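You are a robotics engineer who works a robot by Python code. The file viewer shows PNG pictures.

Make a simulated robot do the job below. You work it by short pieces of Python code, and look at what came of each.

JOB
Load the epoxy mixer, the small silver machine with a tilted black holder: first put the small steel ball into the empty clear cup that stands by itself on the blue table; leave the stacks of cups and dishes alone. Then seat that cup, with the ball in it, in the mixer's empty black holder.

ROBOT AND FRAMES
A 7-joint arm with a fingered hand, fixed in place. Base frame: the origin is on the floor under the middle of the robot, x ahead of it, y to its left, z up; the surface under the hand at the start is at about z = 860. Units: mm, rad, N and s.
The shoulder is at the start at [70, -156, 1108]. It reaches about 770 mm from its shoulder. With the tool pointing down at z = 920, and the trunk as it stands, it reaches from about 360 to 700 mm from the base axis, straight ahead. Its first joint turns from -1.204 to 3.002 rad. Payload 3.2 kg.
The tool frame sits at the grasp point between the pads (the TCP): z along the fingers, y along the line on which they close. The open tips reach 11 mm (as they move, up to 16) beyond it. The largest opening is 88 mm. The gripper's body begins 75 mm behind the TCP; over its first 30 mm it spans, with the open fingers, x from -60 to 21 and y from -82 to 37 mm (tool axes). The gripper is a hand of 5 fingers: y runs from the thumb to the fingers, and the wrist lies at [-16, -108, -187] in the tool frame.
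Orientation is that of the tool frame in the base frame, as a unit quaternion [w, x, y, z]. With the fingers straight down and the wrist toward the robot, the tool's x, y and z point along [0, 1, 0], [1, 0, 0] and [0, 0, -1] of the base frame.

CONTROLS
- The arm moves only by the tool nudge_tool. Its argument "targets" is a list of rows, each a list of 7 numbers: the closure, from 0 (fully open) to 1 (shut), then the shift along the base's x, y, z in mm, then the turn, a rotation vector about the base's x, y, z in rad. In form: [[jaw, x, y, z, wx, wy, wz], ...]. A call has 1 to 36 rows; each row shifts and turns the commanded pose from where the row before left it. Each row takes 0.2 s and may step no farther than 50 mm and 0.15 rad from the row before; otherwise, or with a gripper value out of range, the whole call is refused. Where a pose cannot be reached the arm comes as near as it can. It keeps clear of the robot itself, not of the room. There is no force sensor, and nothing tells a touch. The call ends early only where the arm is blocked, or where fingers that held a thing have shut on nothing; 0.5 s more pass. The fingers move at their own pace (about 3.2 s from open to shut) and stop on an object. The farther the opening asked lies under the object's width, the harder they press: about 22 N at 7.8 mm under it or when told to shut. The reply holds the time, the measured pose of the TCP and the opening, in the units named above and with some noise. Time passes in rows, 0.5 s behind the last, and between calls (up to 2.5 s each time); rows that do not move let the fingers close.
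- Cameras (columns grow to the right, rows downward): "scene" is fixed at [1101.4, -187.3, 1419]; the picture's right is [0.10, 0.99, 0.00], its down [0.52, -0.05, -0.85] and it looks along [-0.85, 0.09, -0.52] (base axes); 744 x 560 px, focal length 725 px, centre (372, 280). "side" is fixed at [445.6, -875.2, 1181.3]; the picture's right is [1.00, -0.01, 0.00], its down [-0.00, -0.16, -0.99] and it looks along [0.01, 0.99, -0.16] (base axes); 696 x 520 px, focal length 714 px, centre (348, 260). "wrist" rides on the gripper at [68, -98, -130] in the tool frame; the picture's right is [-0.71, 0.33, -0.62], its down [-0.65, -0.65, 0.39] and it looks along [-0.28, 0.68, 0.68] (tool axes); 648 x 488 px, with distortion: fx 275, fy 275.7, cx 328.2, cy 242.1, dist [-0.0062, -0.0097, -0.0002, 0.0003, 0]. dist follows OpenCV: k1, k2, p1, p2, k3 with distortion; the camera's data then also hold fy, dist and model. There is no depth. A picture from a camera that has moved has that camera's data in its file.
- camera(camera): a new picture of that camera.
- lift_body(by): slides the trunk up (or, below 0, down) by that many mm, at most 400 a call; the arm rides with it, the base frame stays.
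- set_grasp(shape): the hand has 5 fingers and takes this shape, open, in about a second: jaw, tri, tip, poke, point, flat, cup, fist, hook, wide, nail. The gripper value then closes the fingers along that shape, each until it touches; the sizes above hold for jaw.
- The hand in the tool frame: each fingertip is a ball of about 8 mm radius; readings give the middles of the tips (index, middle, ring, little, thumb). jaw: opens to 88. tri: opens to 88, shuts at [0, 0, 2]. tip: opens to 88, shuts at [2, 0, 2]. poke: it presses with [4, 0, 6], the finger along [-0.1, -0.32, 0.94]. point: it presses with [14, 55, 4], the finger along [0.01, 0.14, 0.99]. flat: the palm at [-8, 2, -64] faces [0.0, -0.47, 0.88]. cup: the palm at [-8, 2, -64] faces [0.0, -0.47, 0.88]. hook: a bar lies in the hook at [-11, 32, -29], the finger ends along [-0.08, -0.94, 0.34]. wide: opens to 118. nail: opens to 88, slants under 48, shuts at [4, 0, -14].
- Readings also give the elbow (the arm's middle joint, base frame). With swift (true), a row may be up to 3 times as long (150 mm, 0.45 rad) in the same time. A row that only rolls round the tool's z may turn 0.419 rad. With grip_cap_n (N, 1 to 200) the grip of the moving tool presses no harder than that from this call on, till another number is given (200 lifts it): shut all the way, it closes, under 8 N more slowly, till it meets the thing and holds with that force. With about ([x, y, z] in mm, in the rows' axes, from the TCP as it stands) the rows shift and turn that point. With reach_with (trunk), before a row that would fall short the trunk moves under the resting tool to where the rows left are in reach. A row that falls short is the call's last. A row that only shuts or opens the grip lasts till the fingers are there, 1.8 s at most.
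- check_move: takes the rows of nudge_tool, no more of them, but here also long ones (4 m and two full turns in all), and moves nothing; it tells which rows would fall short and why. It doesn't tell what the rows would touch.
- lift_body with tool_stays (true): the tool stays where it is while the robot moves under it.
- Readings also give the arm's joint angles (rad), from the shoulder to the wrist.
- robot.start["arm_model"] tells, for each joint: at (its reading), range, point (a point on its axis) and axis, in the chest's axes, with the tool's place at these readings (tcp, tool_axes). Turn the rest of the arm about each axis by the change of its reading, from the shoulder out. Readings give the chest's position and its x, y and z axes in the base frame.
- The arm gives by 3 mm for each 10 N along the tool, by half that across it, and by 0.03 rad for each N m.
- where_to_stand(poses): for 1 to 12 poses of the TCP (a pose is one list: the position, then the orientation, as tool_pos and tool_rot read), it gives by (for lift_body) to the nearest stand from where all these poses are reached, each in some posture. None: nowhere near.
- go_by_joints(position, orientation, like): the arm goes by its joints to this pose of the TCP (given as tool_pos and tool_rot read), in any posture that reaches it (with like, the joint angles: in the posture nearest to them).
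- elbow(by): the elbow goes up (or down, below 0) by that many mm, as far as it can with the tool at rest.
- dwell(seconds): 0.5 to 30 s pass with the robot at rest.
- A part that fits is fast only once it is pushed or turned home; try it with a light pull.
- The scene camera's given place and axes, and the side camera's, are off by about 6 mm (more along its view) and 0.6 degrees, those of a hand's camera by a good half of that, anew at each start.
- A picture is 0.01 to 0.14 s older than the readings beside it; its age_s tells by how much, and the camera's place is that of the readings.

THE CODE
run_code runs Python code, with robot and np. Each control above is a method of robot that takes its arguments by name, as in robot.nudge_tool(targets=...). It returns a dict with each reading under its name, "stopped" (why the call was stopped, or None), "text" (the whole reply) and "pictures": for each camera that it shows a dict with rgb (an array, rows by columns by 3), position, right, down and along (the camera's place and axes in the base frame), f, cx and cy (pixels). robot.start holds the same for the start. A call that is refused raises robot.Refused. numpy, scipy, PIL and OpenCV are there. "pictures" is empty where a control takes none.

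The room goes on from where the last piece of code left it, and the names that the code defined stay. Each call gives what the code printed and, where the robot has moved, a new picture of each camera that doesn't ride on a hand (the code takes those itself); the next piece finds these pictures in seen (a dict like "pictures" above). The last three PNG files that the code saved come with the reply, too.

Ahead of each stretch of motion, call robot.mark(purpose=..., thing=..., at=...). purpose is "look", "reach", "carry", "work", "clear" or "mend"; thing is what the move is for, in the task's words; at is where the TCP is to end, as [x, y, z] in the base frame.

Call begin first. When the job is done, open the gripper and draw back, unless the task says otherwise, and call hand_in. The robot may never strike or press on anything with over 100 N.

Request:
begin()

```text
The code runs in /workdir/runs/start0.
time: 0.0
tool_pos: [396.7, -372.6, 1220.9]
tool_rot: [-0.001, 0.707, 0.707, 0.0]
finger_gap: 87.8
shape: jaw
fingertips: [[9.5, 49.5, -1.3], [-9.5, 51.6, 2.9], [-27.4, 50.9, -0.9], [-45.6, 47.5, -19.4], [0.5, -52.8, 1.7]]
joint angles: [2.96, -0.178, -1.059, 1.531, 0.803, -1.339, -1.063]
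elbow: [127.8, -135.5, 1349.8]
trunk travel left (down, up): [-733.0, 107.0]
chest position: [-1.0, -0.8, 1106.9]
chest axes: [[1.0, -0.0002, -0.0002], [0.0002, 1.0, 0.0013], [0.0002, -0.0013, 1.0]]
at 0 s; pictures: scene, side
```

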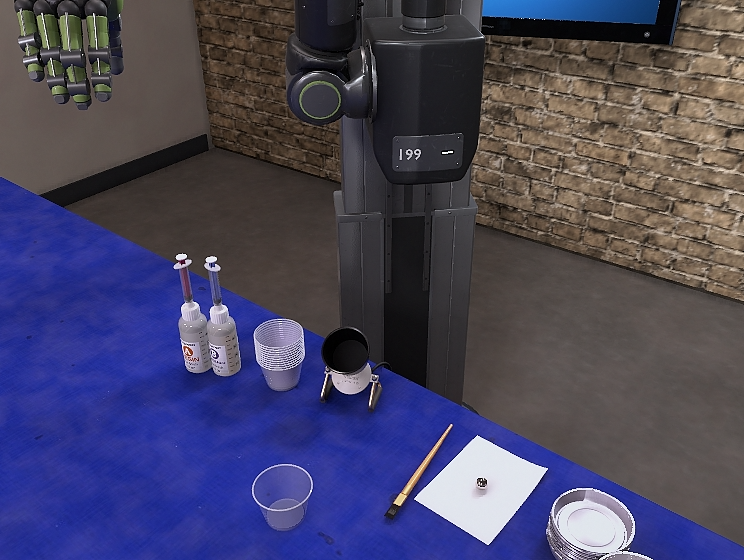

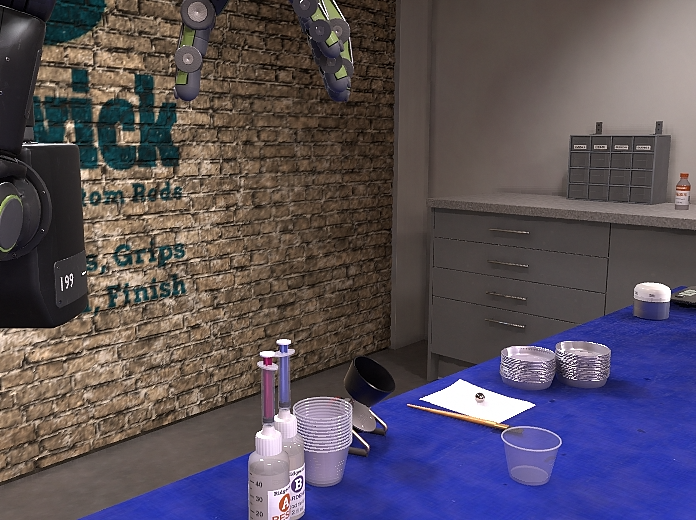

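```python
import cv2, numpy as np
from PIL import Image
print(robot.start.keys())
for k,v in robot.start.items():
    if k not in('pictures','text'): print(k,v)
P=robot.start['pictures']
for c in P:
    print(c,{k:v for k,v in P[c].items() if k!='rgb'})
def crop(pic,box,s,name):
    im=Image.fromarray(pic['rgb']).crop(box)
    im=im.resize((im.width*s,im.height*s),Image.BICUBIC); im.save(name)
crop(P['scene'],(230,300,530,550),4,'a.png')
crop(P['side'],(280,330,590,510),4,'b.png')
w=robot.camera(camera='wrist'); print({k:v for k,v in w['pictures']['wrist'].items() if k!='rgb'})
Image.fromarray(w['pictures']['wrist']['rgb']).save('c.png')
```

```text
dict_keys(['stopped', 'text', 'time', 'tool_pos', 'tool_rot', 'finger_gap', 'shape', 'fingertips', 'joint angles', 'elbow', 'trunk travel left (down, up)', 'chest position', 'chest axes', 'pictures', 'arm_model'])
stopped None
time 0.0
tool_pos [396.7, -372.6, 1220.9]
tool_rot [-0.001, 0.707, 0.707, 0.0]
finger_gap 87.8
shape jaw
fingertips [[9.5, 49.5, -1.3], [-9.5, 51.6, 2.9], [-27.4, 50.9, -0.9], [-45.6, 47.5, -19.4], [0.5, -52.8, 1.7]]
joint angles [2.96, -0.178, -1.059, 1.531, 0.803, -1.339, -1.063]
elbow [127.8, -135.5, 1349.8]
trunk travel left (down, up) [-733.0, 107.0]
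chest position [-1.0, -0.8, 1106.9]
chest axes [[1.0, -0.0002, -0.0002], [0.0002, 1.0, 0.0013], [0.0002, -0.0013, 1.0]]
arm_model {'at': [2.96043, -0.17785, -1.05872, 1.53083, 0.80233, -1.33902, -1.06221], 'range': [[-1.15192, 2.96706], [-0.40143, 2.56563], [-2.56563, 2.56563], [0.03491, 2.51327], [-2.86234, 2.86234], [-2.00713, 2.00713], [-3.00197, 3.00197]], 'point': [[69.8, -88.6, 0.4], [69.8, -154.2, 0.5], [83.0, -140.9, 72.6], [128.1, -134.1, 242.8], [182.5, -210.4, 279.9], [288.7, -385.3, 301.2], [321.8, -385.4, 257.3]], 'axis': [[0.0, -1.0, 0.0013], [0.9837, -0.0002, -0.18], [0.1772, 0.1782, 0.9679], [0.8419, 0.4819, -0.2428], [0.5163, -0.8501, 0.1033], [-0.6978, -0.4876, -0.5248], [0.6018, -0.0017, -0.7986]], 'slides': [False, False, False, False, False, False, False], 'tcp': [396.5, -369.5, 114.4], 'tool_axes': [[0.0005, 1.0, -0.0018], [1.0, -0.0005, 0.0], [0.0, -0.0018, -1.0]]}
scene {'position': array([1101.4, -187.3, 1419. ]), 'right': array([0.1048, 0.9945, 0.    ]), 'down': array([ 0.5183, -0.0546, -0.8535]), 'along': array([-0.8488,  0.0895, -0.5211]), 'f': 725.0, 'cx': 372.0, 'cy': 280.0, 'age_s': 0.04}
wrist {'position': array([ 298.9, -306.9, 1350.8]), 'right': array([ 0.3318, -0.7094,  0.6219]), 'down': array([-0.6548, -0.6477, -0.3896]), 'along': array([ 0.6791, -0.278 , -0.6794]), 'f': 275.0, 'cx': 328.2, 'cy': 242.1, 'fy': 275.7, 'dist': array([-0.0062, -0.0097, -0.0002,  0.0003,  0.    ]), 'model': 'radial', 'age_s': 0.032}
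side {'position': array([ 445.6, -875.2, 1181.3]), 'right': array([ 0.9999, -0.0111,  0.    ]), 'down': array([-0.0018, -0.1612, -0.9869]), 'along': array([ 0.011 ,  0.9869, -0.1612]), 'f': 714.3, 'cx': 348.0, 'cy': 260.0, 'age_s': 0.027}
{'position': array([ 298.9, -306.9, 1350.8]), 'right': array([ 0.3318, -0.7094,  0.6219]), 'down': array([-0.6548, -0.6477, -0.3896]), 'along': array([ 0.6791, -0.278 , -0.6794]), 'f': 275.0, 'cx': 328.2, 'cy': 242.1, 'fy': 275.7, 'dist': array([-0.0062, -0.0097, -0.0002,  0.0003,  0.    ]), 'model': 'radial', 'age_s': 0.032}
at 0 s; pictures: a.png, b.png, c.png
```

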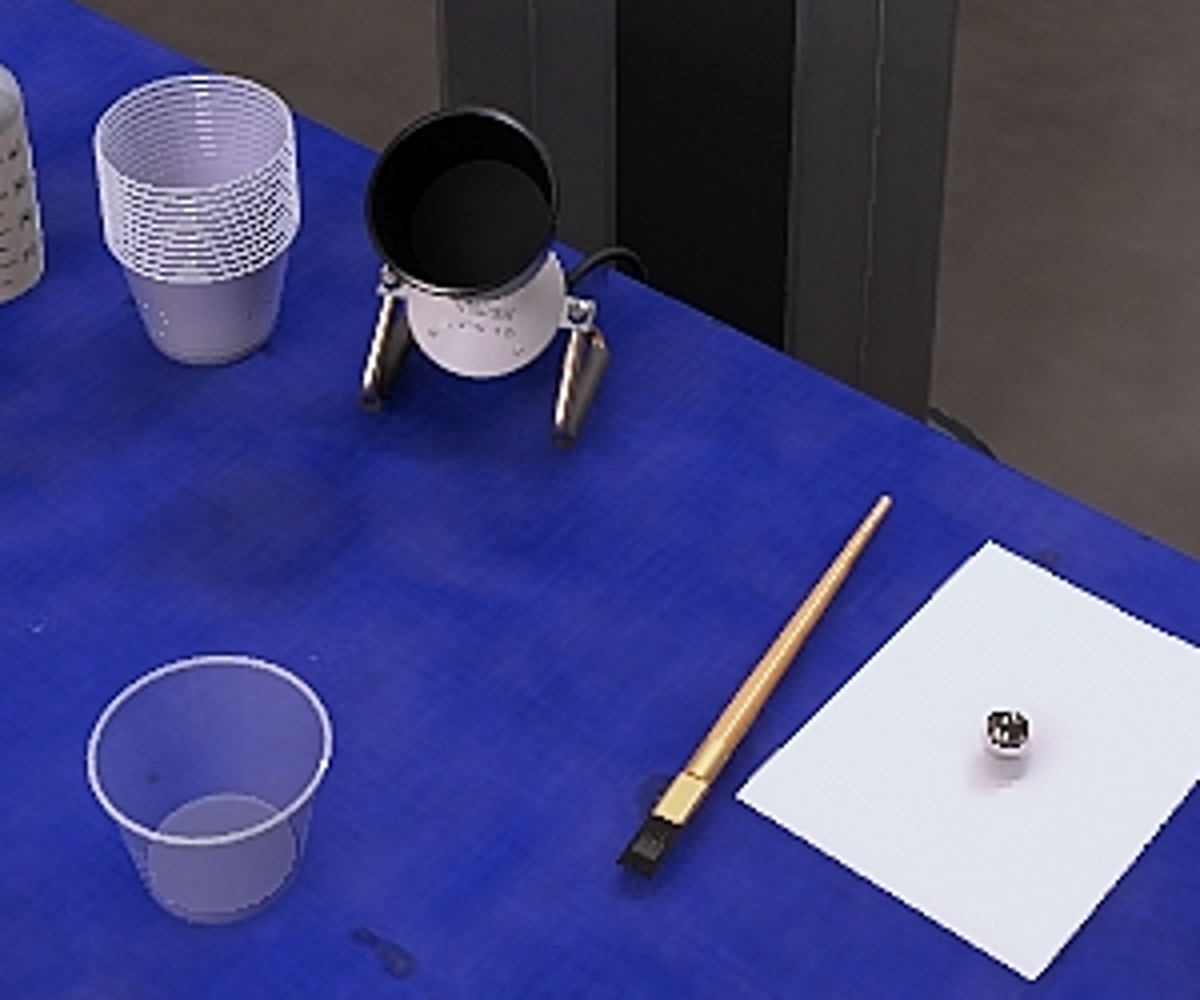

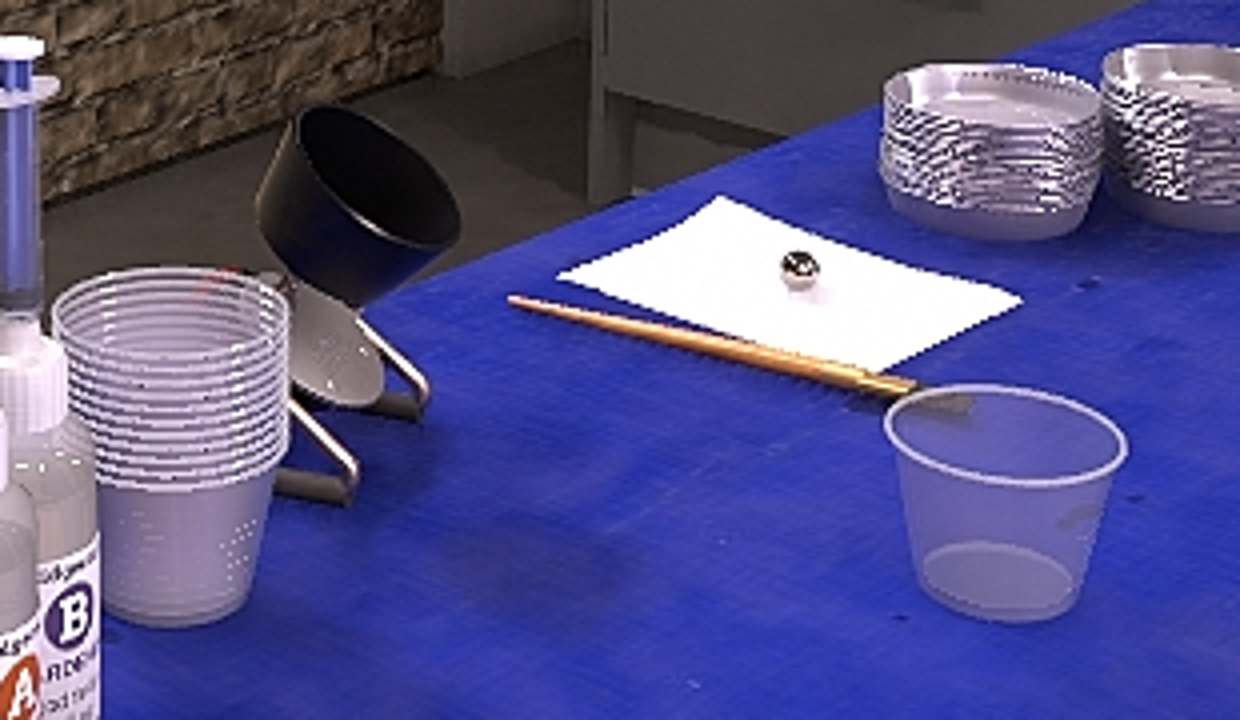

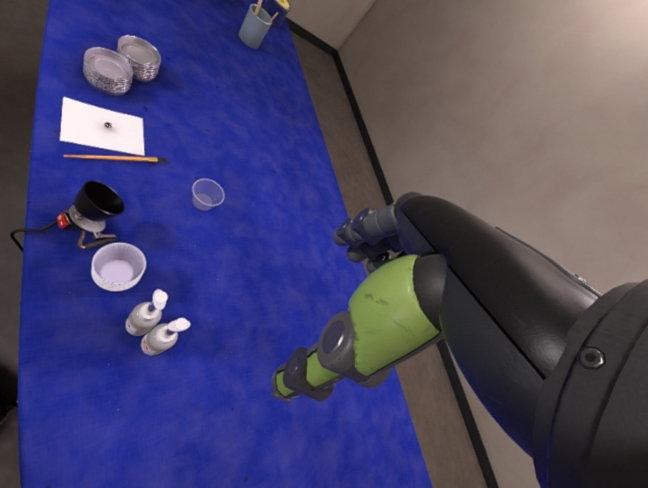

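```python
from scipy.spatial.transform import Rotation as Rot
from scipy.optimize import least_squares
np.set_printoptions(precision=2,suppress=True)
def grab(c,n=6):
    ps=[robot.camera(camera=c)['pictures'][c] for _ in range(n)]
    p=dict(ps[-1]); p['rgb']=np.mean([q['rgb'].astype(float) for q in ps],0).round().astype(np.uint8)
    for k in('position','right','down','along'): p[k]=np.mean([q[k] for q in ps],0)
    return p
def Rm(p): return np.array([p['right'],p['down'],p['along']])
def proj(p,X):
    X=np.atleast_2d(np.array(X,float)); c=(X-p['position'])@Rm(p).T
    x=c[:,0]/c[:,2]; y=c[:,1]/c[:,2]
    if 'dist' in p:
        k1,k2,p1,p2,k3=p['dist']; r2=x*x+y*y; d=1+k1*r2+k2*r2**2+k3*r2**3
        x,y=x*d+2*p1*x*y+p2*(r2+2*x*x), y*d+p1*(r2+2*y*y)+2*p2*x*y
    return np.c_[p['cx']+p['f']*x,p['cy']+p.get('fy',p['f'])*y]
def ray(p,uv):
    if 'dist' in p:
        K=np.array([[p['f'],0,p['cx']],[0,p['fy'],p['cy']],[0,0,1]])
        x,y=cv2.undistortPoints(np.array([[uv]],float),K,np.array(p['dist']))[0,0]
    else: x=(uv[0]-p['cx'])/p['f']; y=(uv[1]-p['cy'])/p['f']
    d=np.array([x,y,1])@Rm(p); return d/np.linalg.norm(d)
def onz(p,uv,z):
    d=ray(p,uv); return p['position']+d*(z-p['position'][2])/d[2]
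def tri(obs):
    A=np.zeros((3,3));b=np.zeros(3)
    for p,uv in obs:
        d=ray(p,uv);M=np.eye(3)-np.outer(d,d);A+=M;b+=M@p['position']
    X=np.linalg.solve(A,b); return X,[ (proj(p,X)[0]-uv).round(1) for p,uv in obs]
S0=grab('scene');D0=grab('side');W0=grab('wrist')
def cropg(pic,box,s,name,gamma=1,step=10,pts=None):
    im=pic['rgb'].astype(float)/255; im=(im**gamma*255).astype(np.uint8)
    im=np.array(Image.fromarray(im).crop(box).resize(((box[2]-box[0])*s,(box[3]-box[1])*s),Image.BICUBIC))
    for u in range((box[0]//step+1)*step,box[2],step):
        x=int((u-box[0]+.5)*s); cv2.line(im,(x,0),(x,8),(255,255,0),1); cv2.putText(im,str(u),(x-12,20),0,.4,(255,255,0),1)
    for v in range((box[1]//step+1)*step,box[3],step):
        y=int((v-box[1]+.5)*s); cv2.line(im,(0,y),(8,y),(255,255,0),1); cv2.putText(im,str(v),(10,y+4),0,.4,(255,255,0),1)
    if pts is not None:
        for q in pts: cv2.circle(im,(int(round((q[0]-box[0]+.5)*s-.5)),int(round((q[1]-box[1]+.5)*s-.5))),1,(0,255,0),-1)
    Image.fromarray(im).save(name)
cropg(W0,(45,85,245,265),6,'a.png')
cropg(S0,(375,415,555,555),7,'b.png')
cropg(D0,(395,365,575,495),7,'c.png')
print(tri([(S0,(481.3,483.2)),(D0,(479.5,397)),(W0,(108,125))]))
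print(robot.camera(camera='side')['text'])
```

```text
(array([617.71, -34.32, 877.04]), [array([-5.2,  5.6]), array([ 0.5, -3.7]), array([-4., -1.])])
taken
at 0 s; pictures: a.png, b.png, c.png
```

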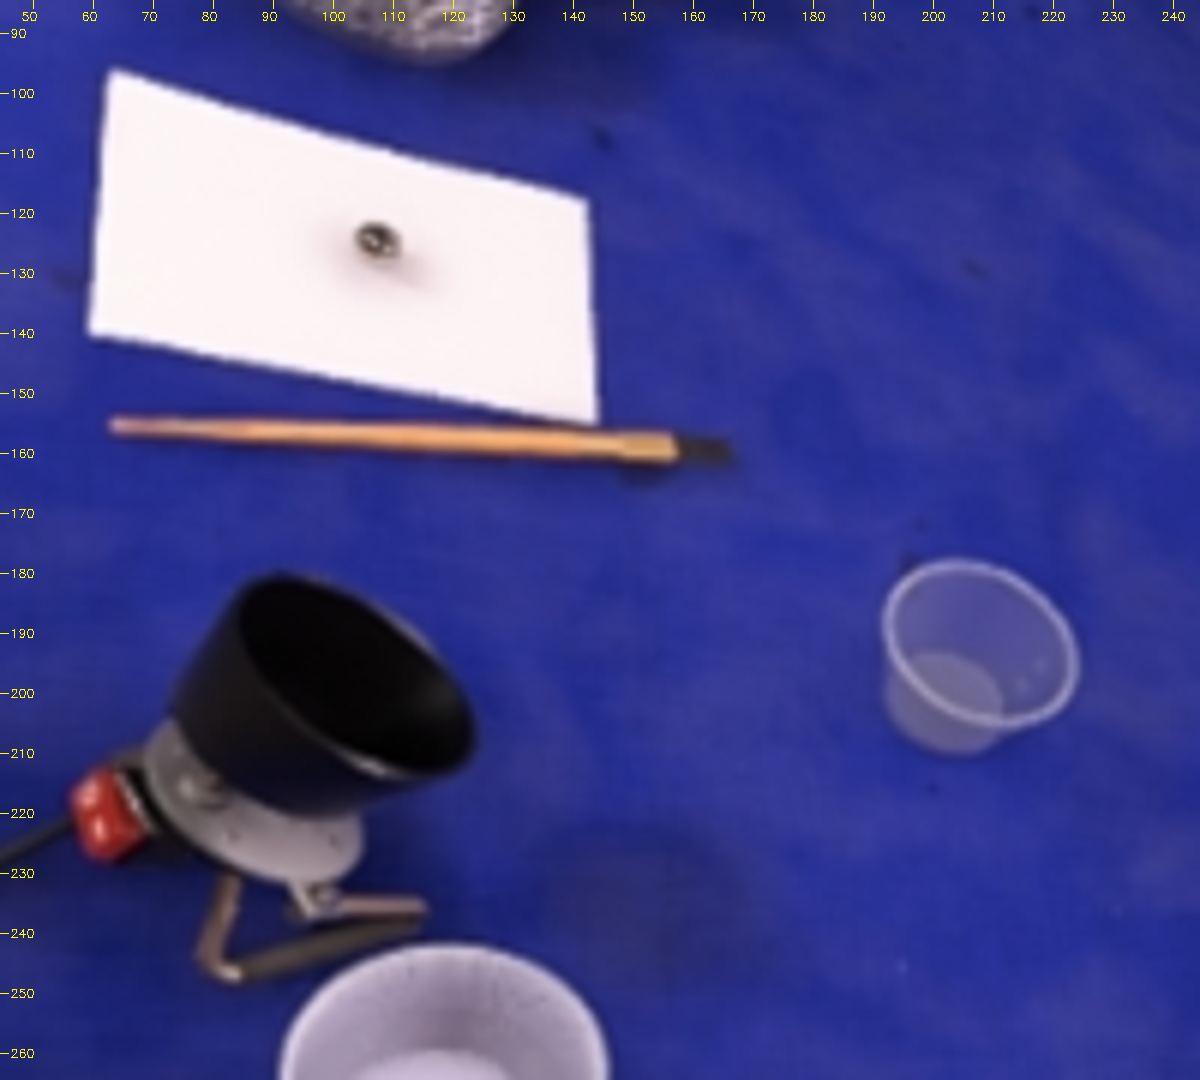

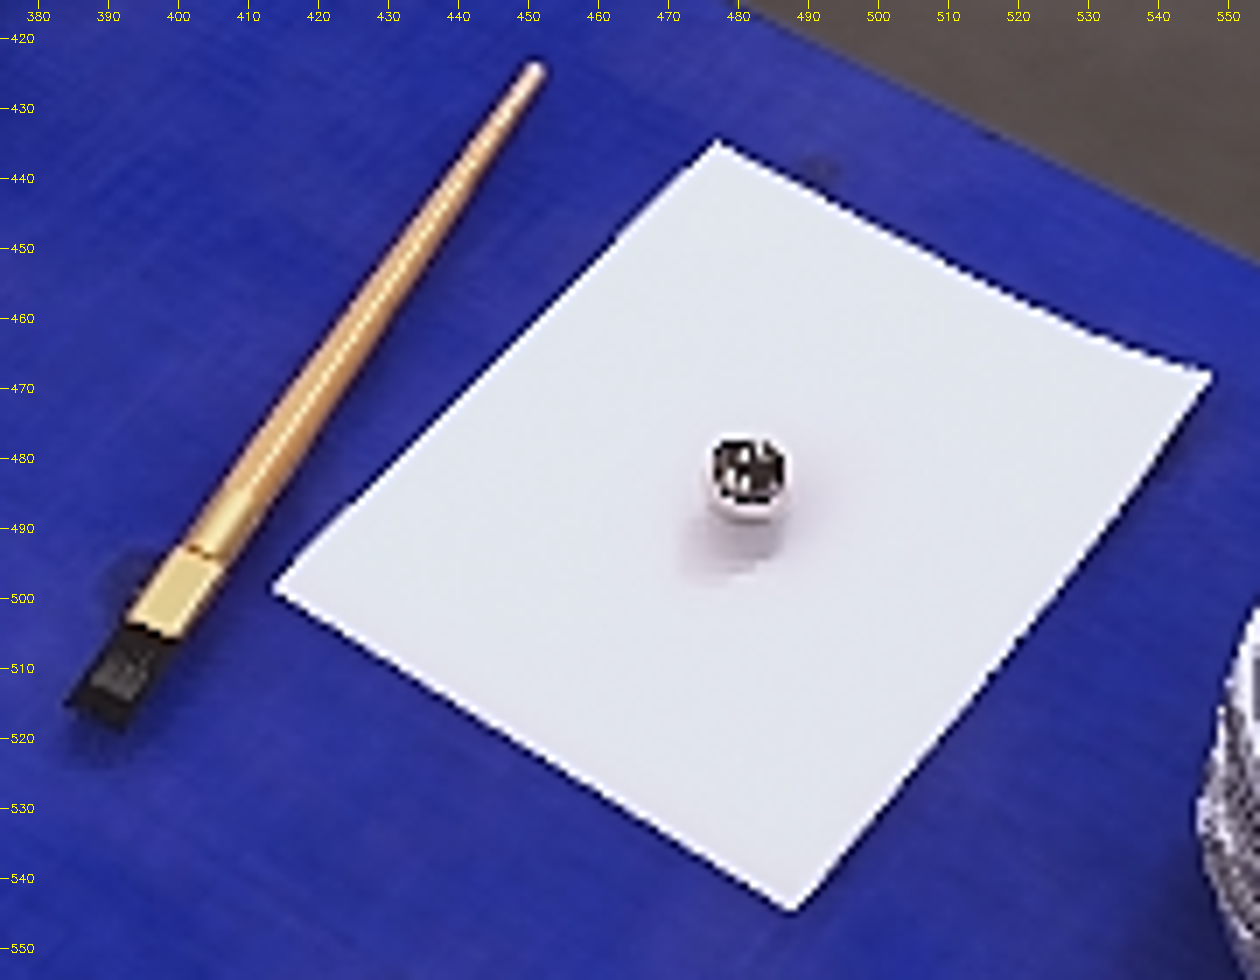

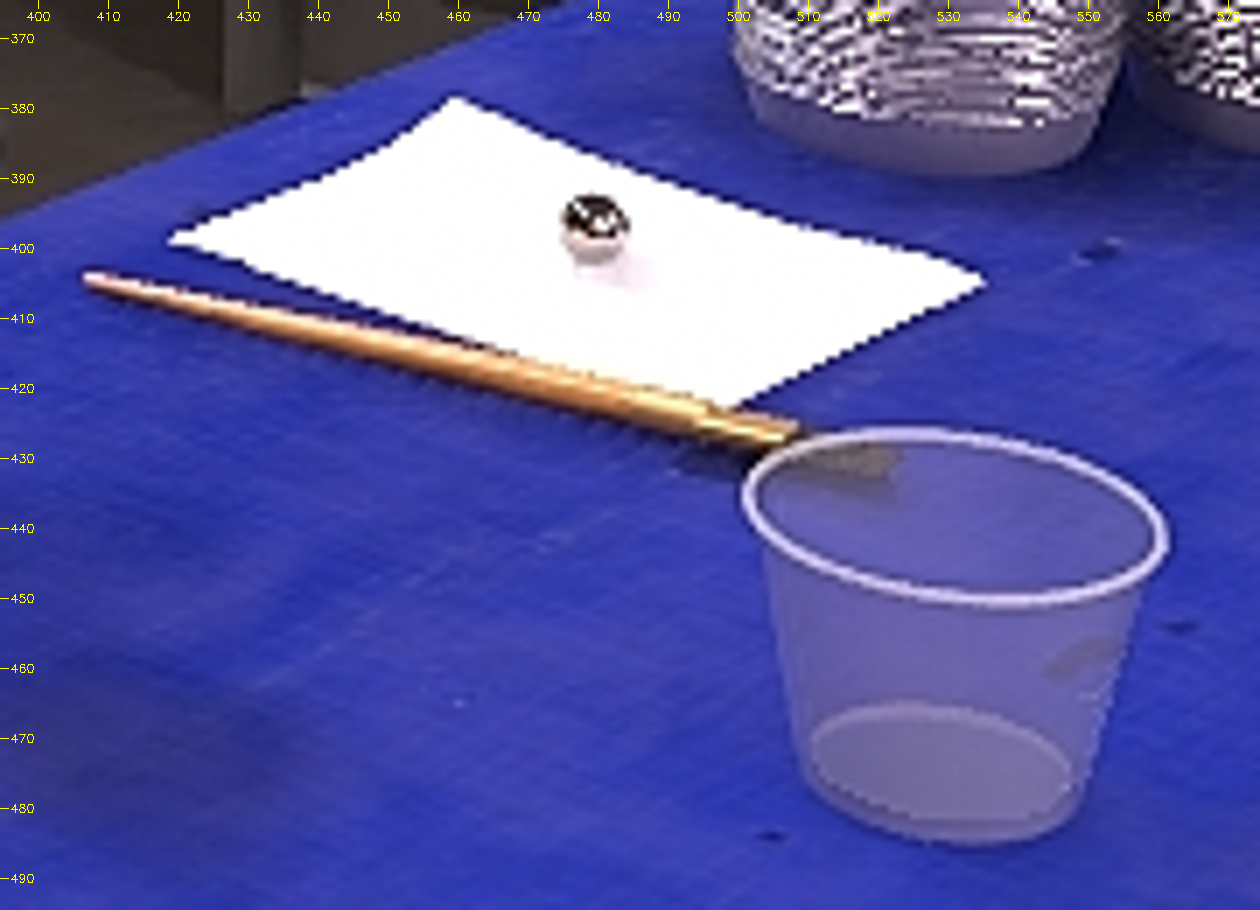

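```python
def Rq(q): return Rot.from_quat([q[1],q[2],q[3],q[0]]).as_matrix()
def qR(R): q=Rot.from_matrix(R).as_quat(); return [q[3],q[0],q[1],q[2]]
def tipsW(r): return np.array(r['tool_pos'])+np.array(r['fingertips'])@Rq(r['tool_rot']).T
r0=robot.start
T=tipsW(r0); print(T)
for p in (S0,D0,W0): print(proj(p,T))
cropg(S0,(0,10,140,130),8,'a.png',.7,pts=proj(S0,T))
cropg(D0,(160,20,370,120),6,'b.png',.7,pts=proj(D0,T))
cropg(W0,(250,190,430,420),5,'c.png',.7,pts=proj(W0,T))
```

```text
[[ 446.2  -363.1  1222.14]
 [ 448.3  -382.1  1217.91]
 [ 447.6  -400.   1221.69]
 [ 444.23 -418.23 1240.17]
 [ 343.9  -372.1  1219.28]]
[[ 97.44  97.36]
 [ 75.8  103.48]
 [ 54.12  99.7 ]
 [ 28.63  78.29]
 [110.82  69.54]]
[[340.72  84.06]
 [343.87  88.21]
 [342.94  80.12]
 [337.57  46.82]
 [191.38  87.15]]
[[340.03 228.62]
 [354.42 245.54]
 [373.17 259.1 ]
 [406.57 269.07]
 [287.25 369.63]]
at 0 s; pictures: a.png, b.png, c.png
```

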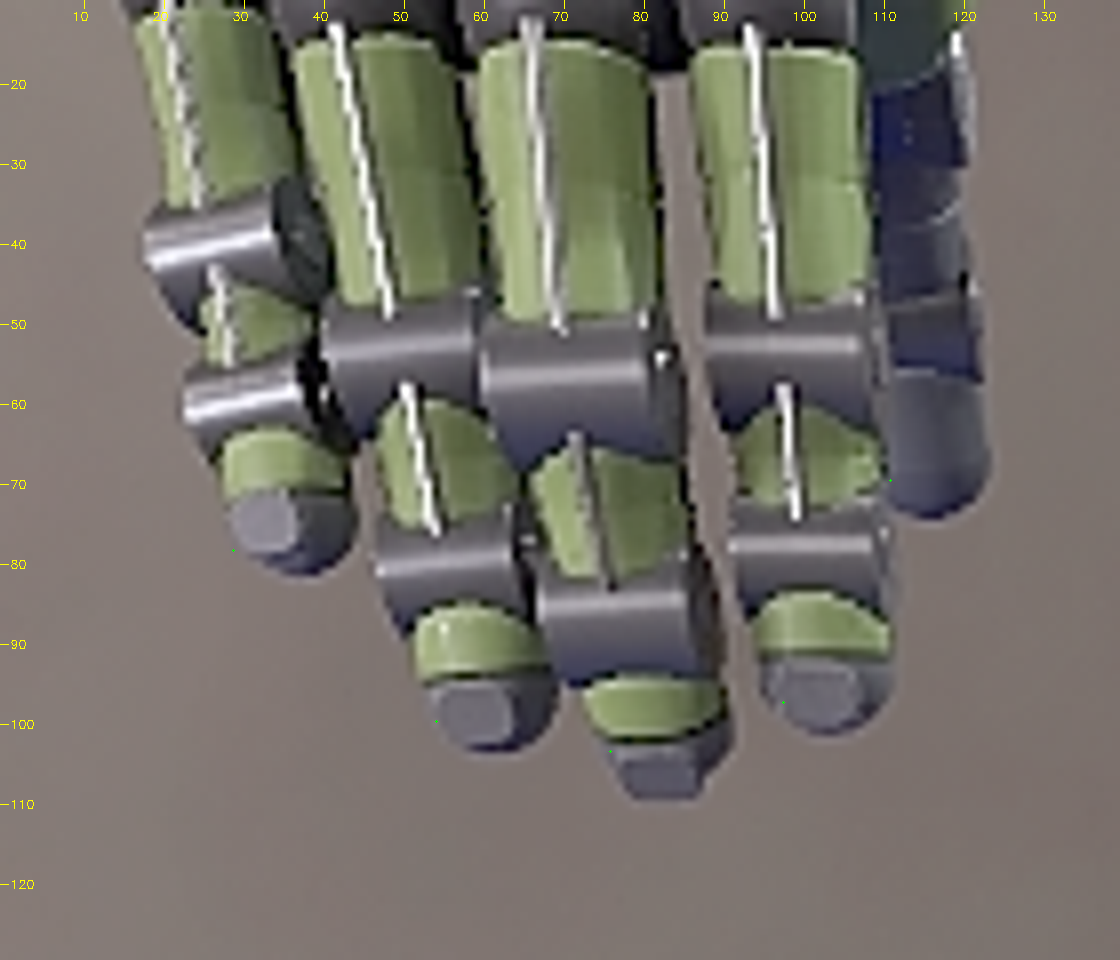

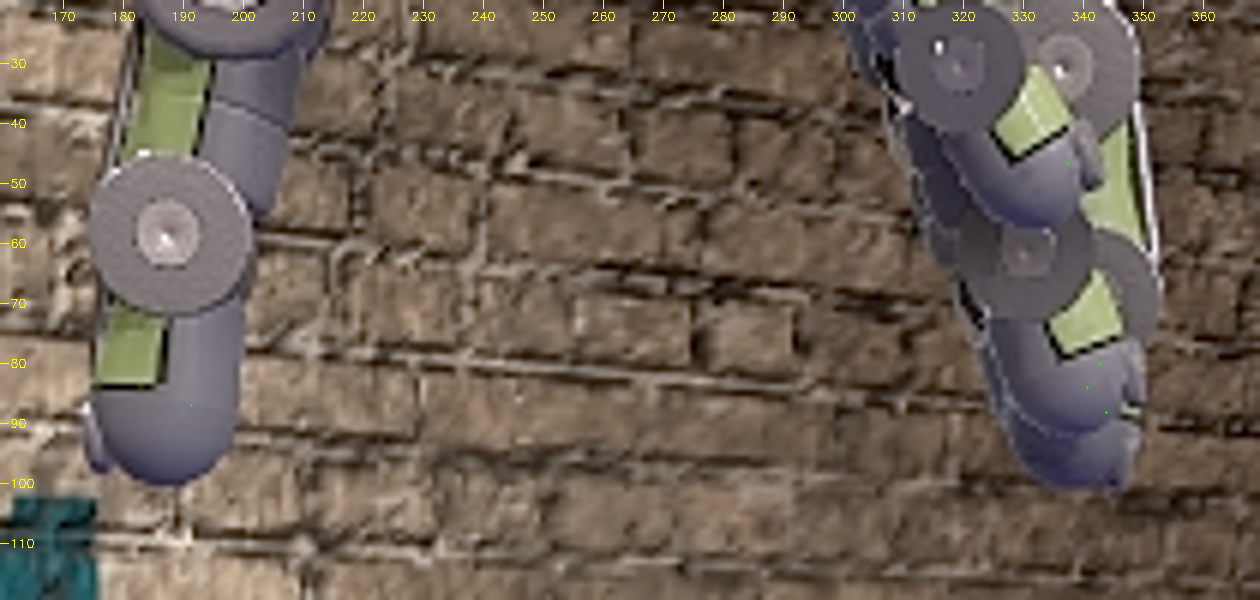

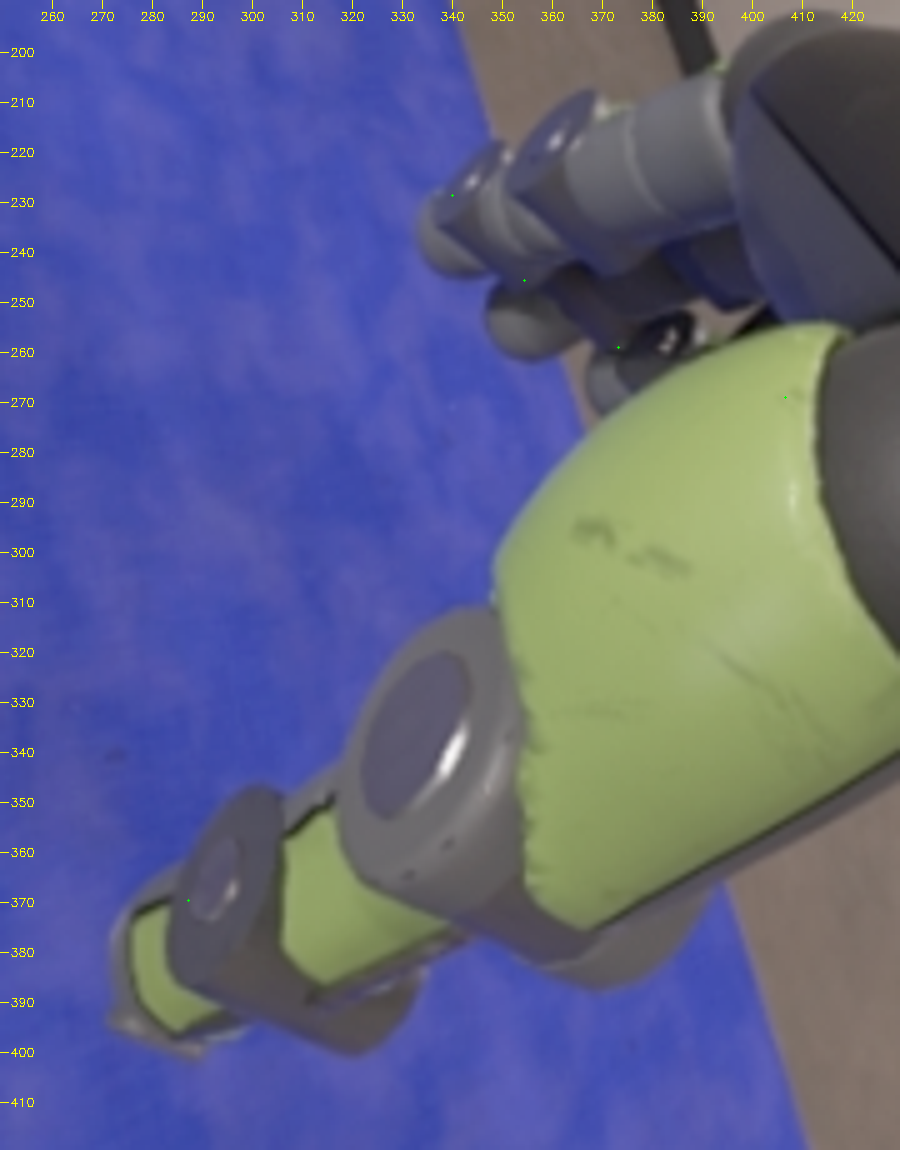

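```python
cropg(S0,(165,240,395,420),6,'a.png',.7)
cropg(D0,(235,330,410,500),7,'b.png',.7)
cropg(W0,(50,170,230,370),6,'c.png',.7)
```

```text
at 0 s; pictures: a.png, b.png, c.png
```

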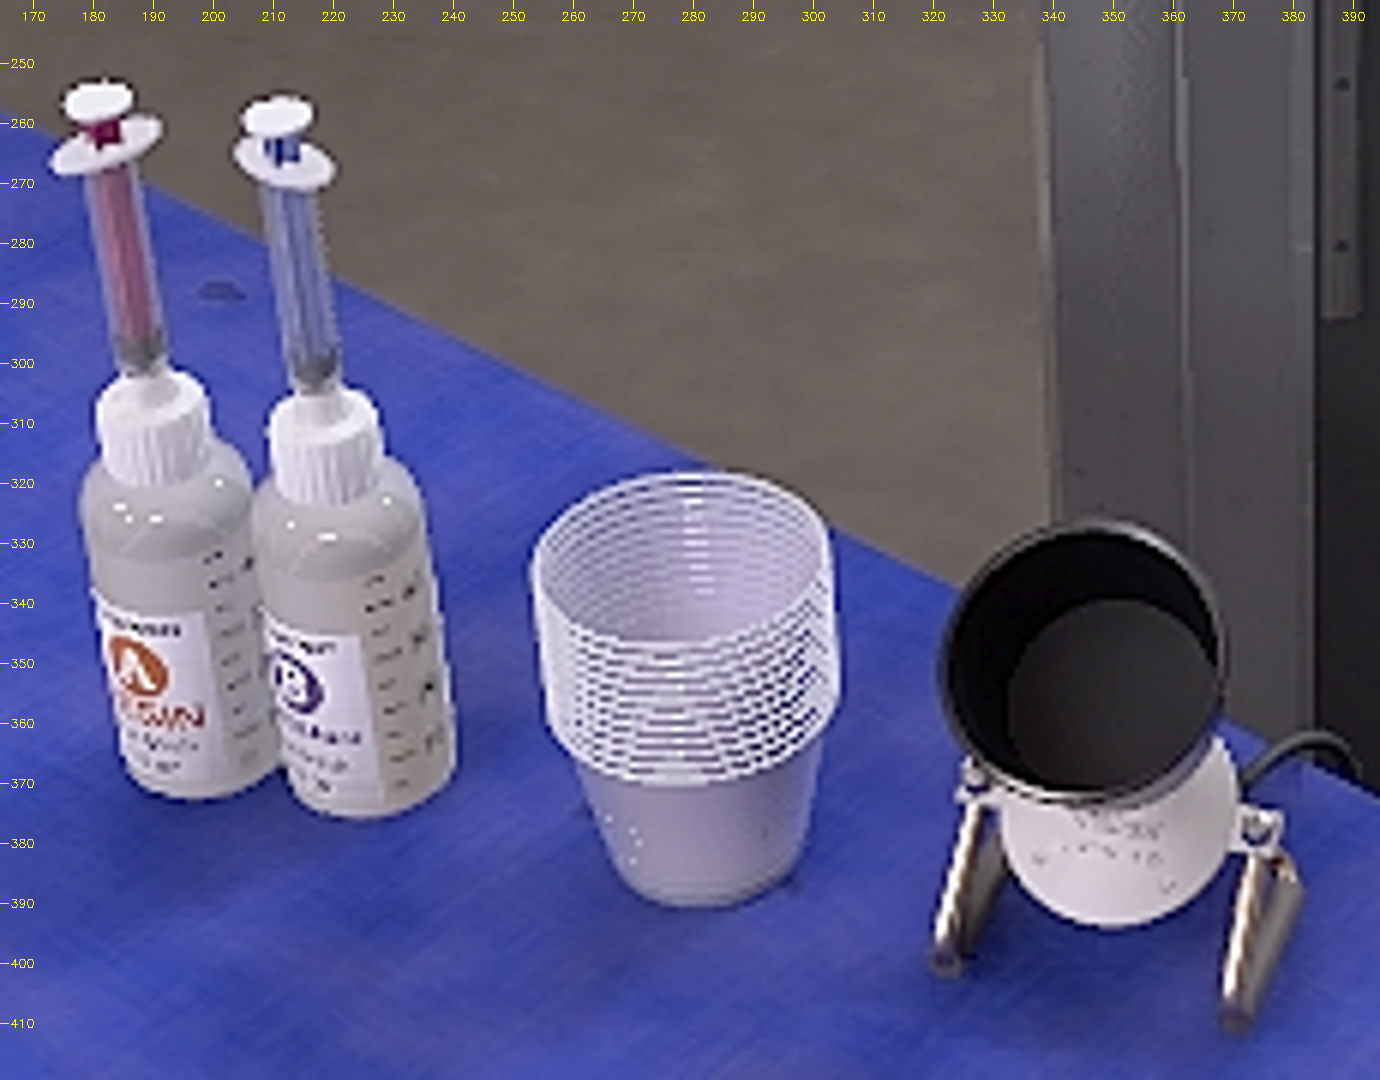

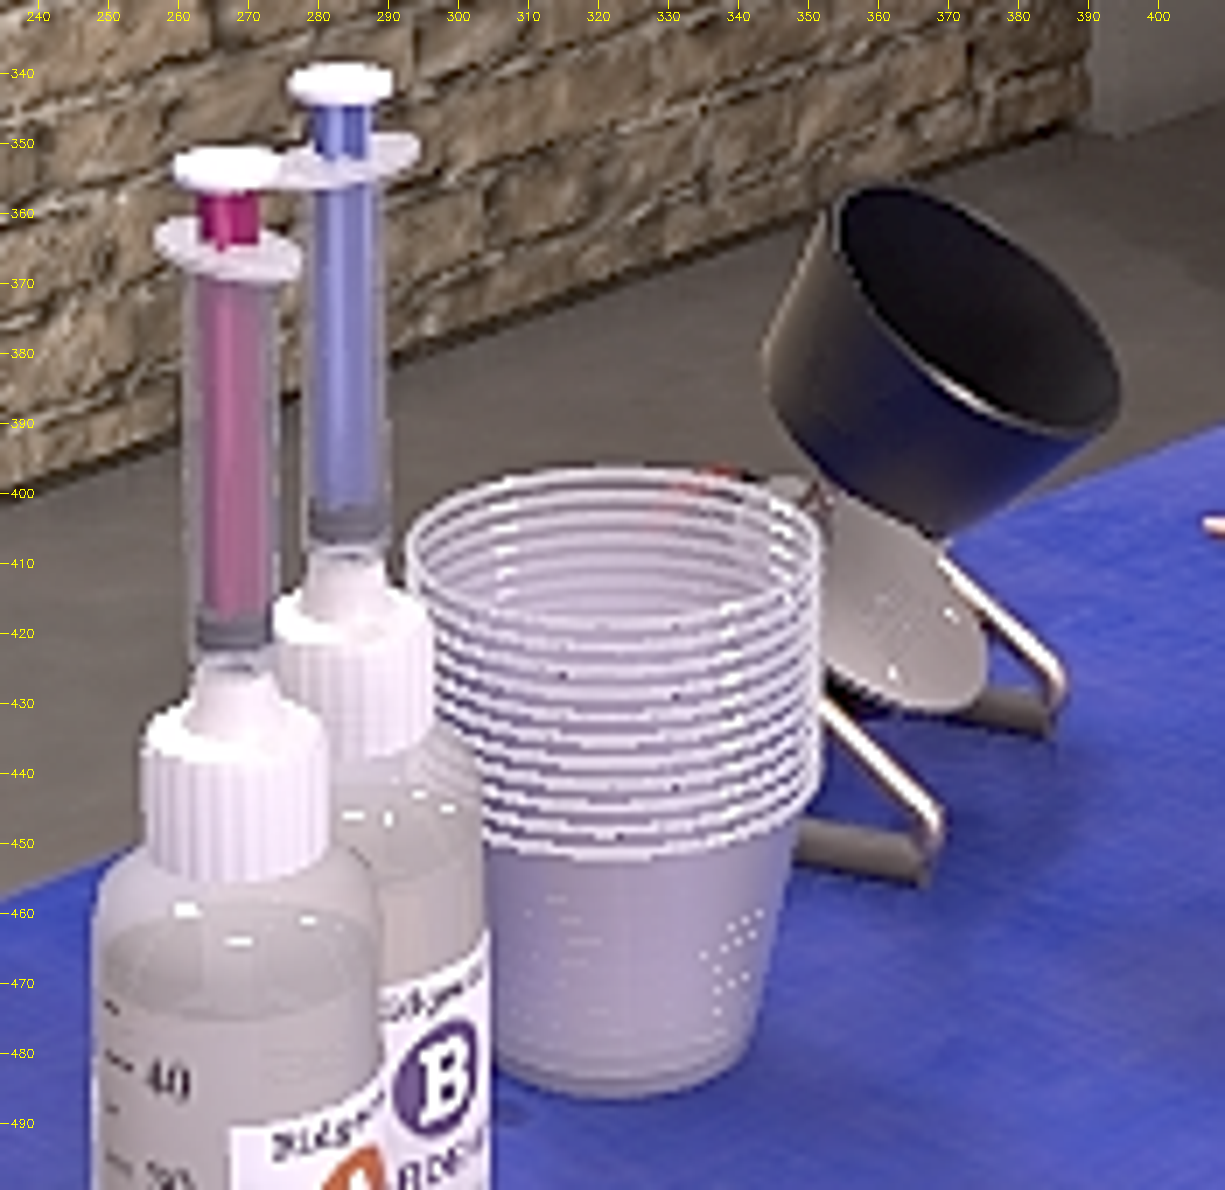

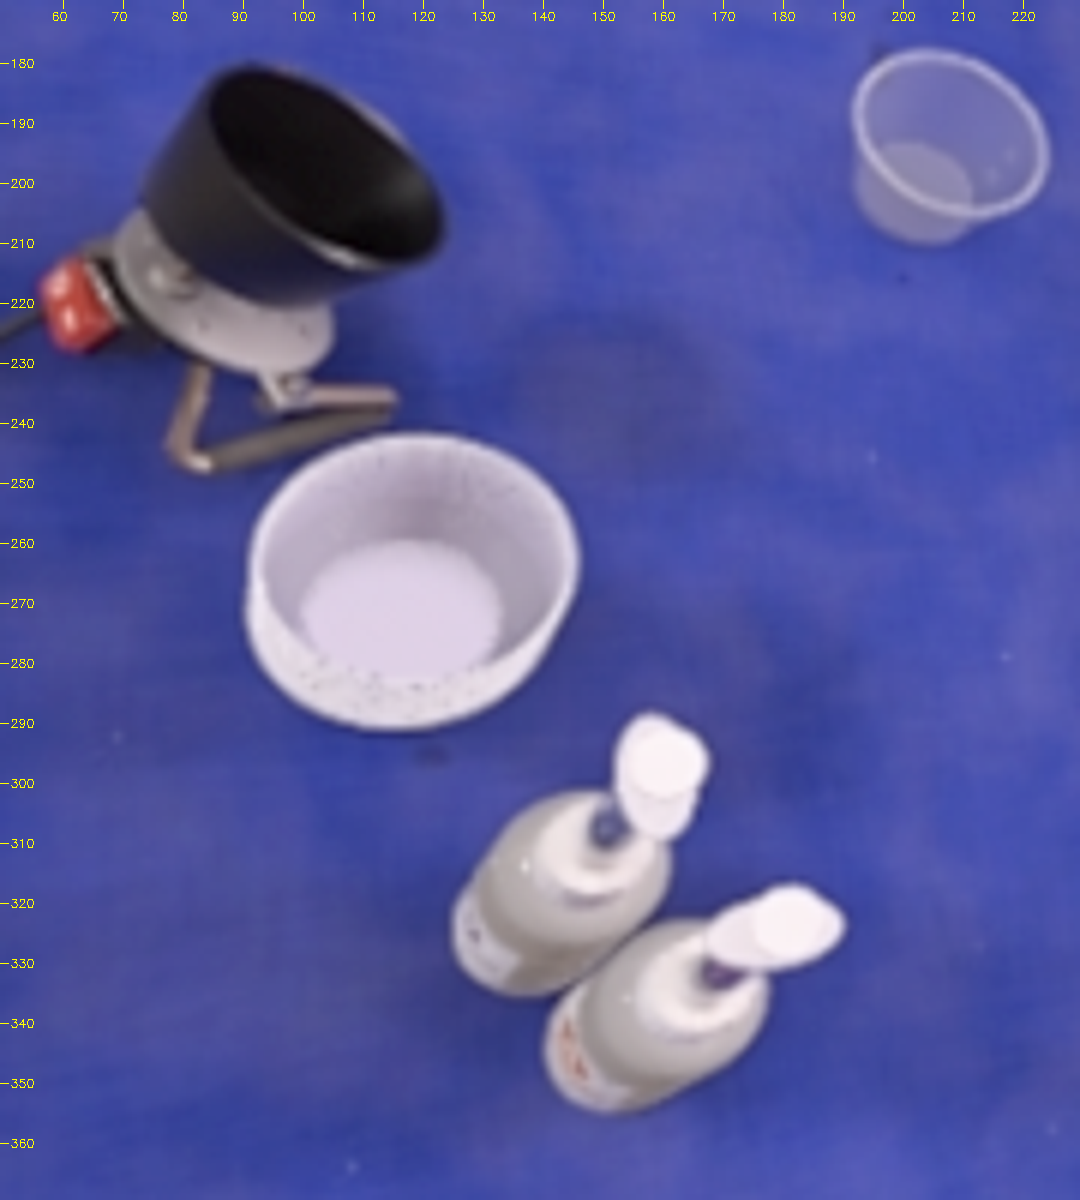

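```python
def cc(box,s,pts): return np.array([[box[0]+(x+.5)/s-.5,box[1]+(y+.5)/s-.5] for x,y in pts])
def corr(p,d):
    q=dict(p); R=Rm(p); U,_,Vt=np.linalg.svd(R); R=U@Vt
    q['position']=p['position']+d[:3]@R
    R2=Rot.from_rotvec(d[3:6]).as_matrix().T@R
    q['right'],q['down'],q['along']=R2; return q
views={'S0':(S0,0),'D0':(D0,1),'W0':(W0,2)}
obs={'A':{'S0':(477.1,434.6),'D0':(418.1,398.9),'W0':(59.3,140.1)},
'B':{'S0':(548,468),'D0':(459.7,378.3),'W0':(62.9,95.8)},
'C':{'S0':(487.9,545),'D0':(535.7,404.7),'W0':(142.4,118.1)},
'D':{'S0':(413.3,498.7),'W0':(144.4,155.4)},
'ball':{'S0':(481.6,482.7),'D0':(479.6,397.1),'W0':(107.6,124.9)},
'brush':{'S0':(451.3,423.9),'D0':(406.6,404.1),'W0':(62.9,155.4)},
'red':{'S0':(180.9,255.9),'D0':(267.1,353.1),'W0':(182.1,323.3)},
'blue':{'S0':(210.8,258.4),'D0':(283.3,341),'W0':(160.4,296.6)},
'wdot':{'S0':(238.9,456.6),'D0':(460.1,464.9),'W0':(195.1,245.6)},
'ddot':{'S0':(267.9,493.9),'D0':(504.6,483.9),'W0':(200.1,216.1)}}
known=[('S0',T[0],(102.9,93.6),1),('S0',T[1],(82.7,99.3),1),('S0',T[2],(60.8,95.6),1),('S0',T[3],(36.7,74.2),1),('S0',T[4],(116.1,67.3),1),
('D0',T[4],(187.1,88.3),.8),('D0',T[3],(330.9,46.6),1),('D0',T[2],(337.6,79.9),1),('D0',T[1],(338.4,89.6),1),
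('W0',T[0],(342.6,236),1),('W0',T[1],(356,252.8),1),('W0',T[2],(376,265),2),('W0',T[4],(286.6,378.6),2)]
def BA(verbose=True):
    global cal,PT,ztab
    names=list(obs)
    X0=np.array([tri([(views[v][0],np.array(uv)) for v,uv in obs[n].items()])[0] for n in names])
    def res(x,lab=None):
        c=x[:18].reshape(3,6); X=x[19:].reshape(-1,3); zt=x[18]; r=[]
        V={v:corr(p,c[i]) for v,(p,i) in views.items()}
        for i,k in enumerate((1,1,.6)): r+=list(c[i]/(k*np.array([4,4,7,.007,.007,.007])))
        for n,Xi in zip(names,X):
            for v,uv in obs[n].items():
                e=proj(V[v],Xi)[0]-uv; r+=list(e/.5)
                if lab is not None: lab.append((n,v,e))
            if n in('wdot','ddot'): r.append((Xi[2]-zt)/.3)
        r.append((X[names.index('red'),2]-X[names.index('blue'),2])/.5)
        r.append((zt-860)/10)
        for v,Xk,uv,s in known:
            e=proj(V[v],Xk)[0]-uv; r+=list(e/s)
            if lab is not None: lab.append(('k',v,e))
        return np.array(r)
    s=least_squares(res,np.r_[np.zeros(18),860,X0.ravel()],x_scale='jac',loss='soft_l1',f_scale=2)
    cov=np.linalg.inv(s.jac.T@s.jac); sd=np.sqrt(np.diag(cov))
    cal=s.x[:18].reshape(3,6); ztab=s.x[18]; PT=dict(zip(names,s.x[19:].reshape(-1,3)))
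    print('cal',cal*[1,1,1,57.3,57.3,57.3],'ztab',ztab,sd[18],'cost',s.cost)
    for i,n in enumerate(names): print(n,PT[n],sd[19+3*i:22+3*i])
    lab=[];res(s.x,lab)
    if verbose: print([(a,b,e.round(1).tolist()) for a,b,e in lab if abs(e).max()>.6])
BA()
```

```text
cal [[  0.14   2.71 -12.73  -0.36  -0.1    0.01]
 [  0.94   3.03   1.01   0.44   0.29   0.06]
 [ -0.56  -3.94  -0.97   0.34  -0.24  -0.24]] ztab 866.3158604236801 2.279859118158129 cost 162.8682287963018
A [548.95 -16.13 867.5 ] [1.91 2.5  2.55]
B [610.73  42.57 874.73] [2.18 2.8  2.69]
C [690.71 -38.46 867.82] [2.31 2.43 2.61]
D [629.6  -98.18 867.41] [2.06 2.13 2.55]
ball [623.2  -28.99 874.7 ] [2.08 2.43 2.53]
brush [531.87 -40.99 869.86] [1.81 2.36 2.47]
red [ 391.82 -329.06 1019.48] [0.83 0.95 1.17]
blue [ 401.77 -294.36 1019.63] [0.86 1.03 1.18]
wdot [ 555.86 -270.44  867.02] [1.77 1.6  2.31]
ddot [ 605.9  -240.38  865.63] [1.72 1.66 2.24]
[('wdot', 'S0', [0.4, 0.9]), ('wdot', 'D0', [-2.1, 31.8]), ('wdot', 'W0', [0.8, -2.2]), ('ddot', 'S0', [-0.4, -0.8]), ('ddot', 'D0', [0.7, -1.5]), ('k', 'S0', [0.7, -0.4]), ('k', 'S0', [-0.0, -1.6]), ('k', 'D0', [-1.1, -0.2]), ('k', 'D0', [1.3, 0.8]), ('k', 'D0', [0.1, 0.9]), ('k', 'W0', [-0.7, -0.3]), ('k', 'W0', [-1.2, 0.9]), ('k', 'W0', [2.6, -0.3])]
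at 0 s; pictures: none, as the robot has not moved
```

```python
obs['wdot']['D0']=(453.4,500.6)
BA()
def V(n): return corr(views[n][0],cal[views[n][1]])
def axis(t,a): return np.array([np.sin(t)*np.cos(a),np.sin(t)*np.sin(a),np.cos(t)])
def circ(c,n,r,N=360):
    u=np.cross(n,[0.3,1,0]);u/=np.linalg.norm(u);v=np.cross(n,u);t=np.linspace(0,2*np.pi,N,endpoint=False)
    return c+r*(np.outer(np.cos(t),u)+np.outer(np.sin(t),v))
def cdist(p,C,pts):
    q=proj(p,C); out=[]
    for x in pts:
        i=np.argmin(((q-x)**2).sum(1)); t=q[(i+1)%len(q)]-q[i-1]; t/=np.linalg.norm(t)
        out.append((x-q[i])@np.array([t[1],-t[0]]))
    return np.array(out)
cupR={'S0':cc((230,300),4,[(90,760),(103,712),(150,673),(215,658),(280,673),(320,708),(330,745),(312,792),(260,829),(195,839),(135,824),(100,795)]),
'D0':cc((395,365),7,[(748,495),(775,461),(840,440),(920,433),(1000,440),(1080,462),(1140,497),(1162,537),(1135,575),(1070,597),(1000,601),(900,590),(820,564),(765,528)]),
'W0':cc((45,85),6,[(886,625),(905,583),(955,564),(1010,576),(1055,613),(1075,662),(1055,708),(1005,724),(950,711),(905,675)])}
cupB={'S0':cc((230,300),4,[(160,898),(185,916),(215,922),(255,914),(285,890)]),
'D0':cc((395,365),7,[(815,795),(860,825),(920,841),(970,845),(1030,836),(1072,810)]),
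'W0':cc((45,85),6,[(893,718),(920,745),(955,755),(985,747)])}
def fr(x): return np.concatenate([cdist(V(v),circ(x[:3],np.array([0,0,1.]),x[3]),cupR[v]) for v in cupR]+[cdist(V(v),circ(np.r_[x[:2],x[4]],np.array([0,0,1.]),x[5]),cupB[v]) for v in cupB])
s=least_squares(fr,[620,-230,905,27,865,18],diff_step=1e-4);print('cup',s.x,s.fun.round(1)); cupfit=s.x
cropg(S0,(310,315,390,420),11,'a.png',.5,step=5)
cropg(D0,(330,345,410,460),10,'b.png',.5,step=5)
cropg(W0,(50,170,135,255),12,'c.png',.5,step=5)
```

```text
cal [[  0.57   3.4  -14.08  -0.36  -0.11   0.08]
 [  1.94   1.14   0.49   0.21   0.18   0.03]
 [  0.23  -4.68  -0.25   0.1   -0.47  -0.26]] ztab 862.9039327285175 2.024314261493025 cost 14.92636675761947
A [548.38 -15.46 865.37] [1.93 2.47 2.42]
B [610.29  43.42 872.41] [2.2  2.76 2.53]
C [690.49 -37.95 865.64] [2.31 2.4  2.46]
D [628.96 -97.84 865.04] [2.06 2.11 2.41]
ball [622.82 -28.43 872.59] [2.1  2.4  2.39]
brush [531.28 -40.39 867.82] [1.84 2.34 2.35]
red [ 391.48 -329.09 1018.87] [0.82 0.94 1.14]
blue [ 401.42 -294.37 1018.97] [0.87 1.02 1.16]
wdot [ 551.58 -271.72  862.91] [1.5  1.54 2.01]
ddot [ 605.53 -240.29  862.9 ] [1.7  1.65 2.03]
[('k', 'S0', [0.6, -0.4]), ('k', 'S0', [-0.2, -1.5]), ('k', 'D0', [-1.0, -0.3]), ('k', 'D0', [1.2, 0.9]), ('k', 'D0', [0.0, 1.0]), ('k', 'W0', [0.3, -0.6]), ('k', 'W0', [-0.9, 0.8]), ('k', 'W0', [2.0, 0.3])]
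cup [ 633.11 -223.57  901.83   27.94  861.75   17.68] [ 0.1 -0.6 -0.5  0.   0.7  0.4 -0.1 -0.5 -0.2  0.5  0.7  0.1  0.4  0.4
  0.2 -0.2 -0.4 -0.4 -0.1  0.2 -0.2 -0.5 -0.4 -0.3  0.   0.4 -0.1  0.1
 -0.2 -0.4 -0.2 -0.2 -0.2 -0.1 -0.1 -0.2  0.5  0.4  0.1 -0.3 -0.4 -0.5
 -0.3 -0.   0.1  0.3 -0.2  0.1  0.  -0.  -0.1]
at 0 s; pictures: a.png, b.png, c.png
```

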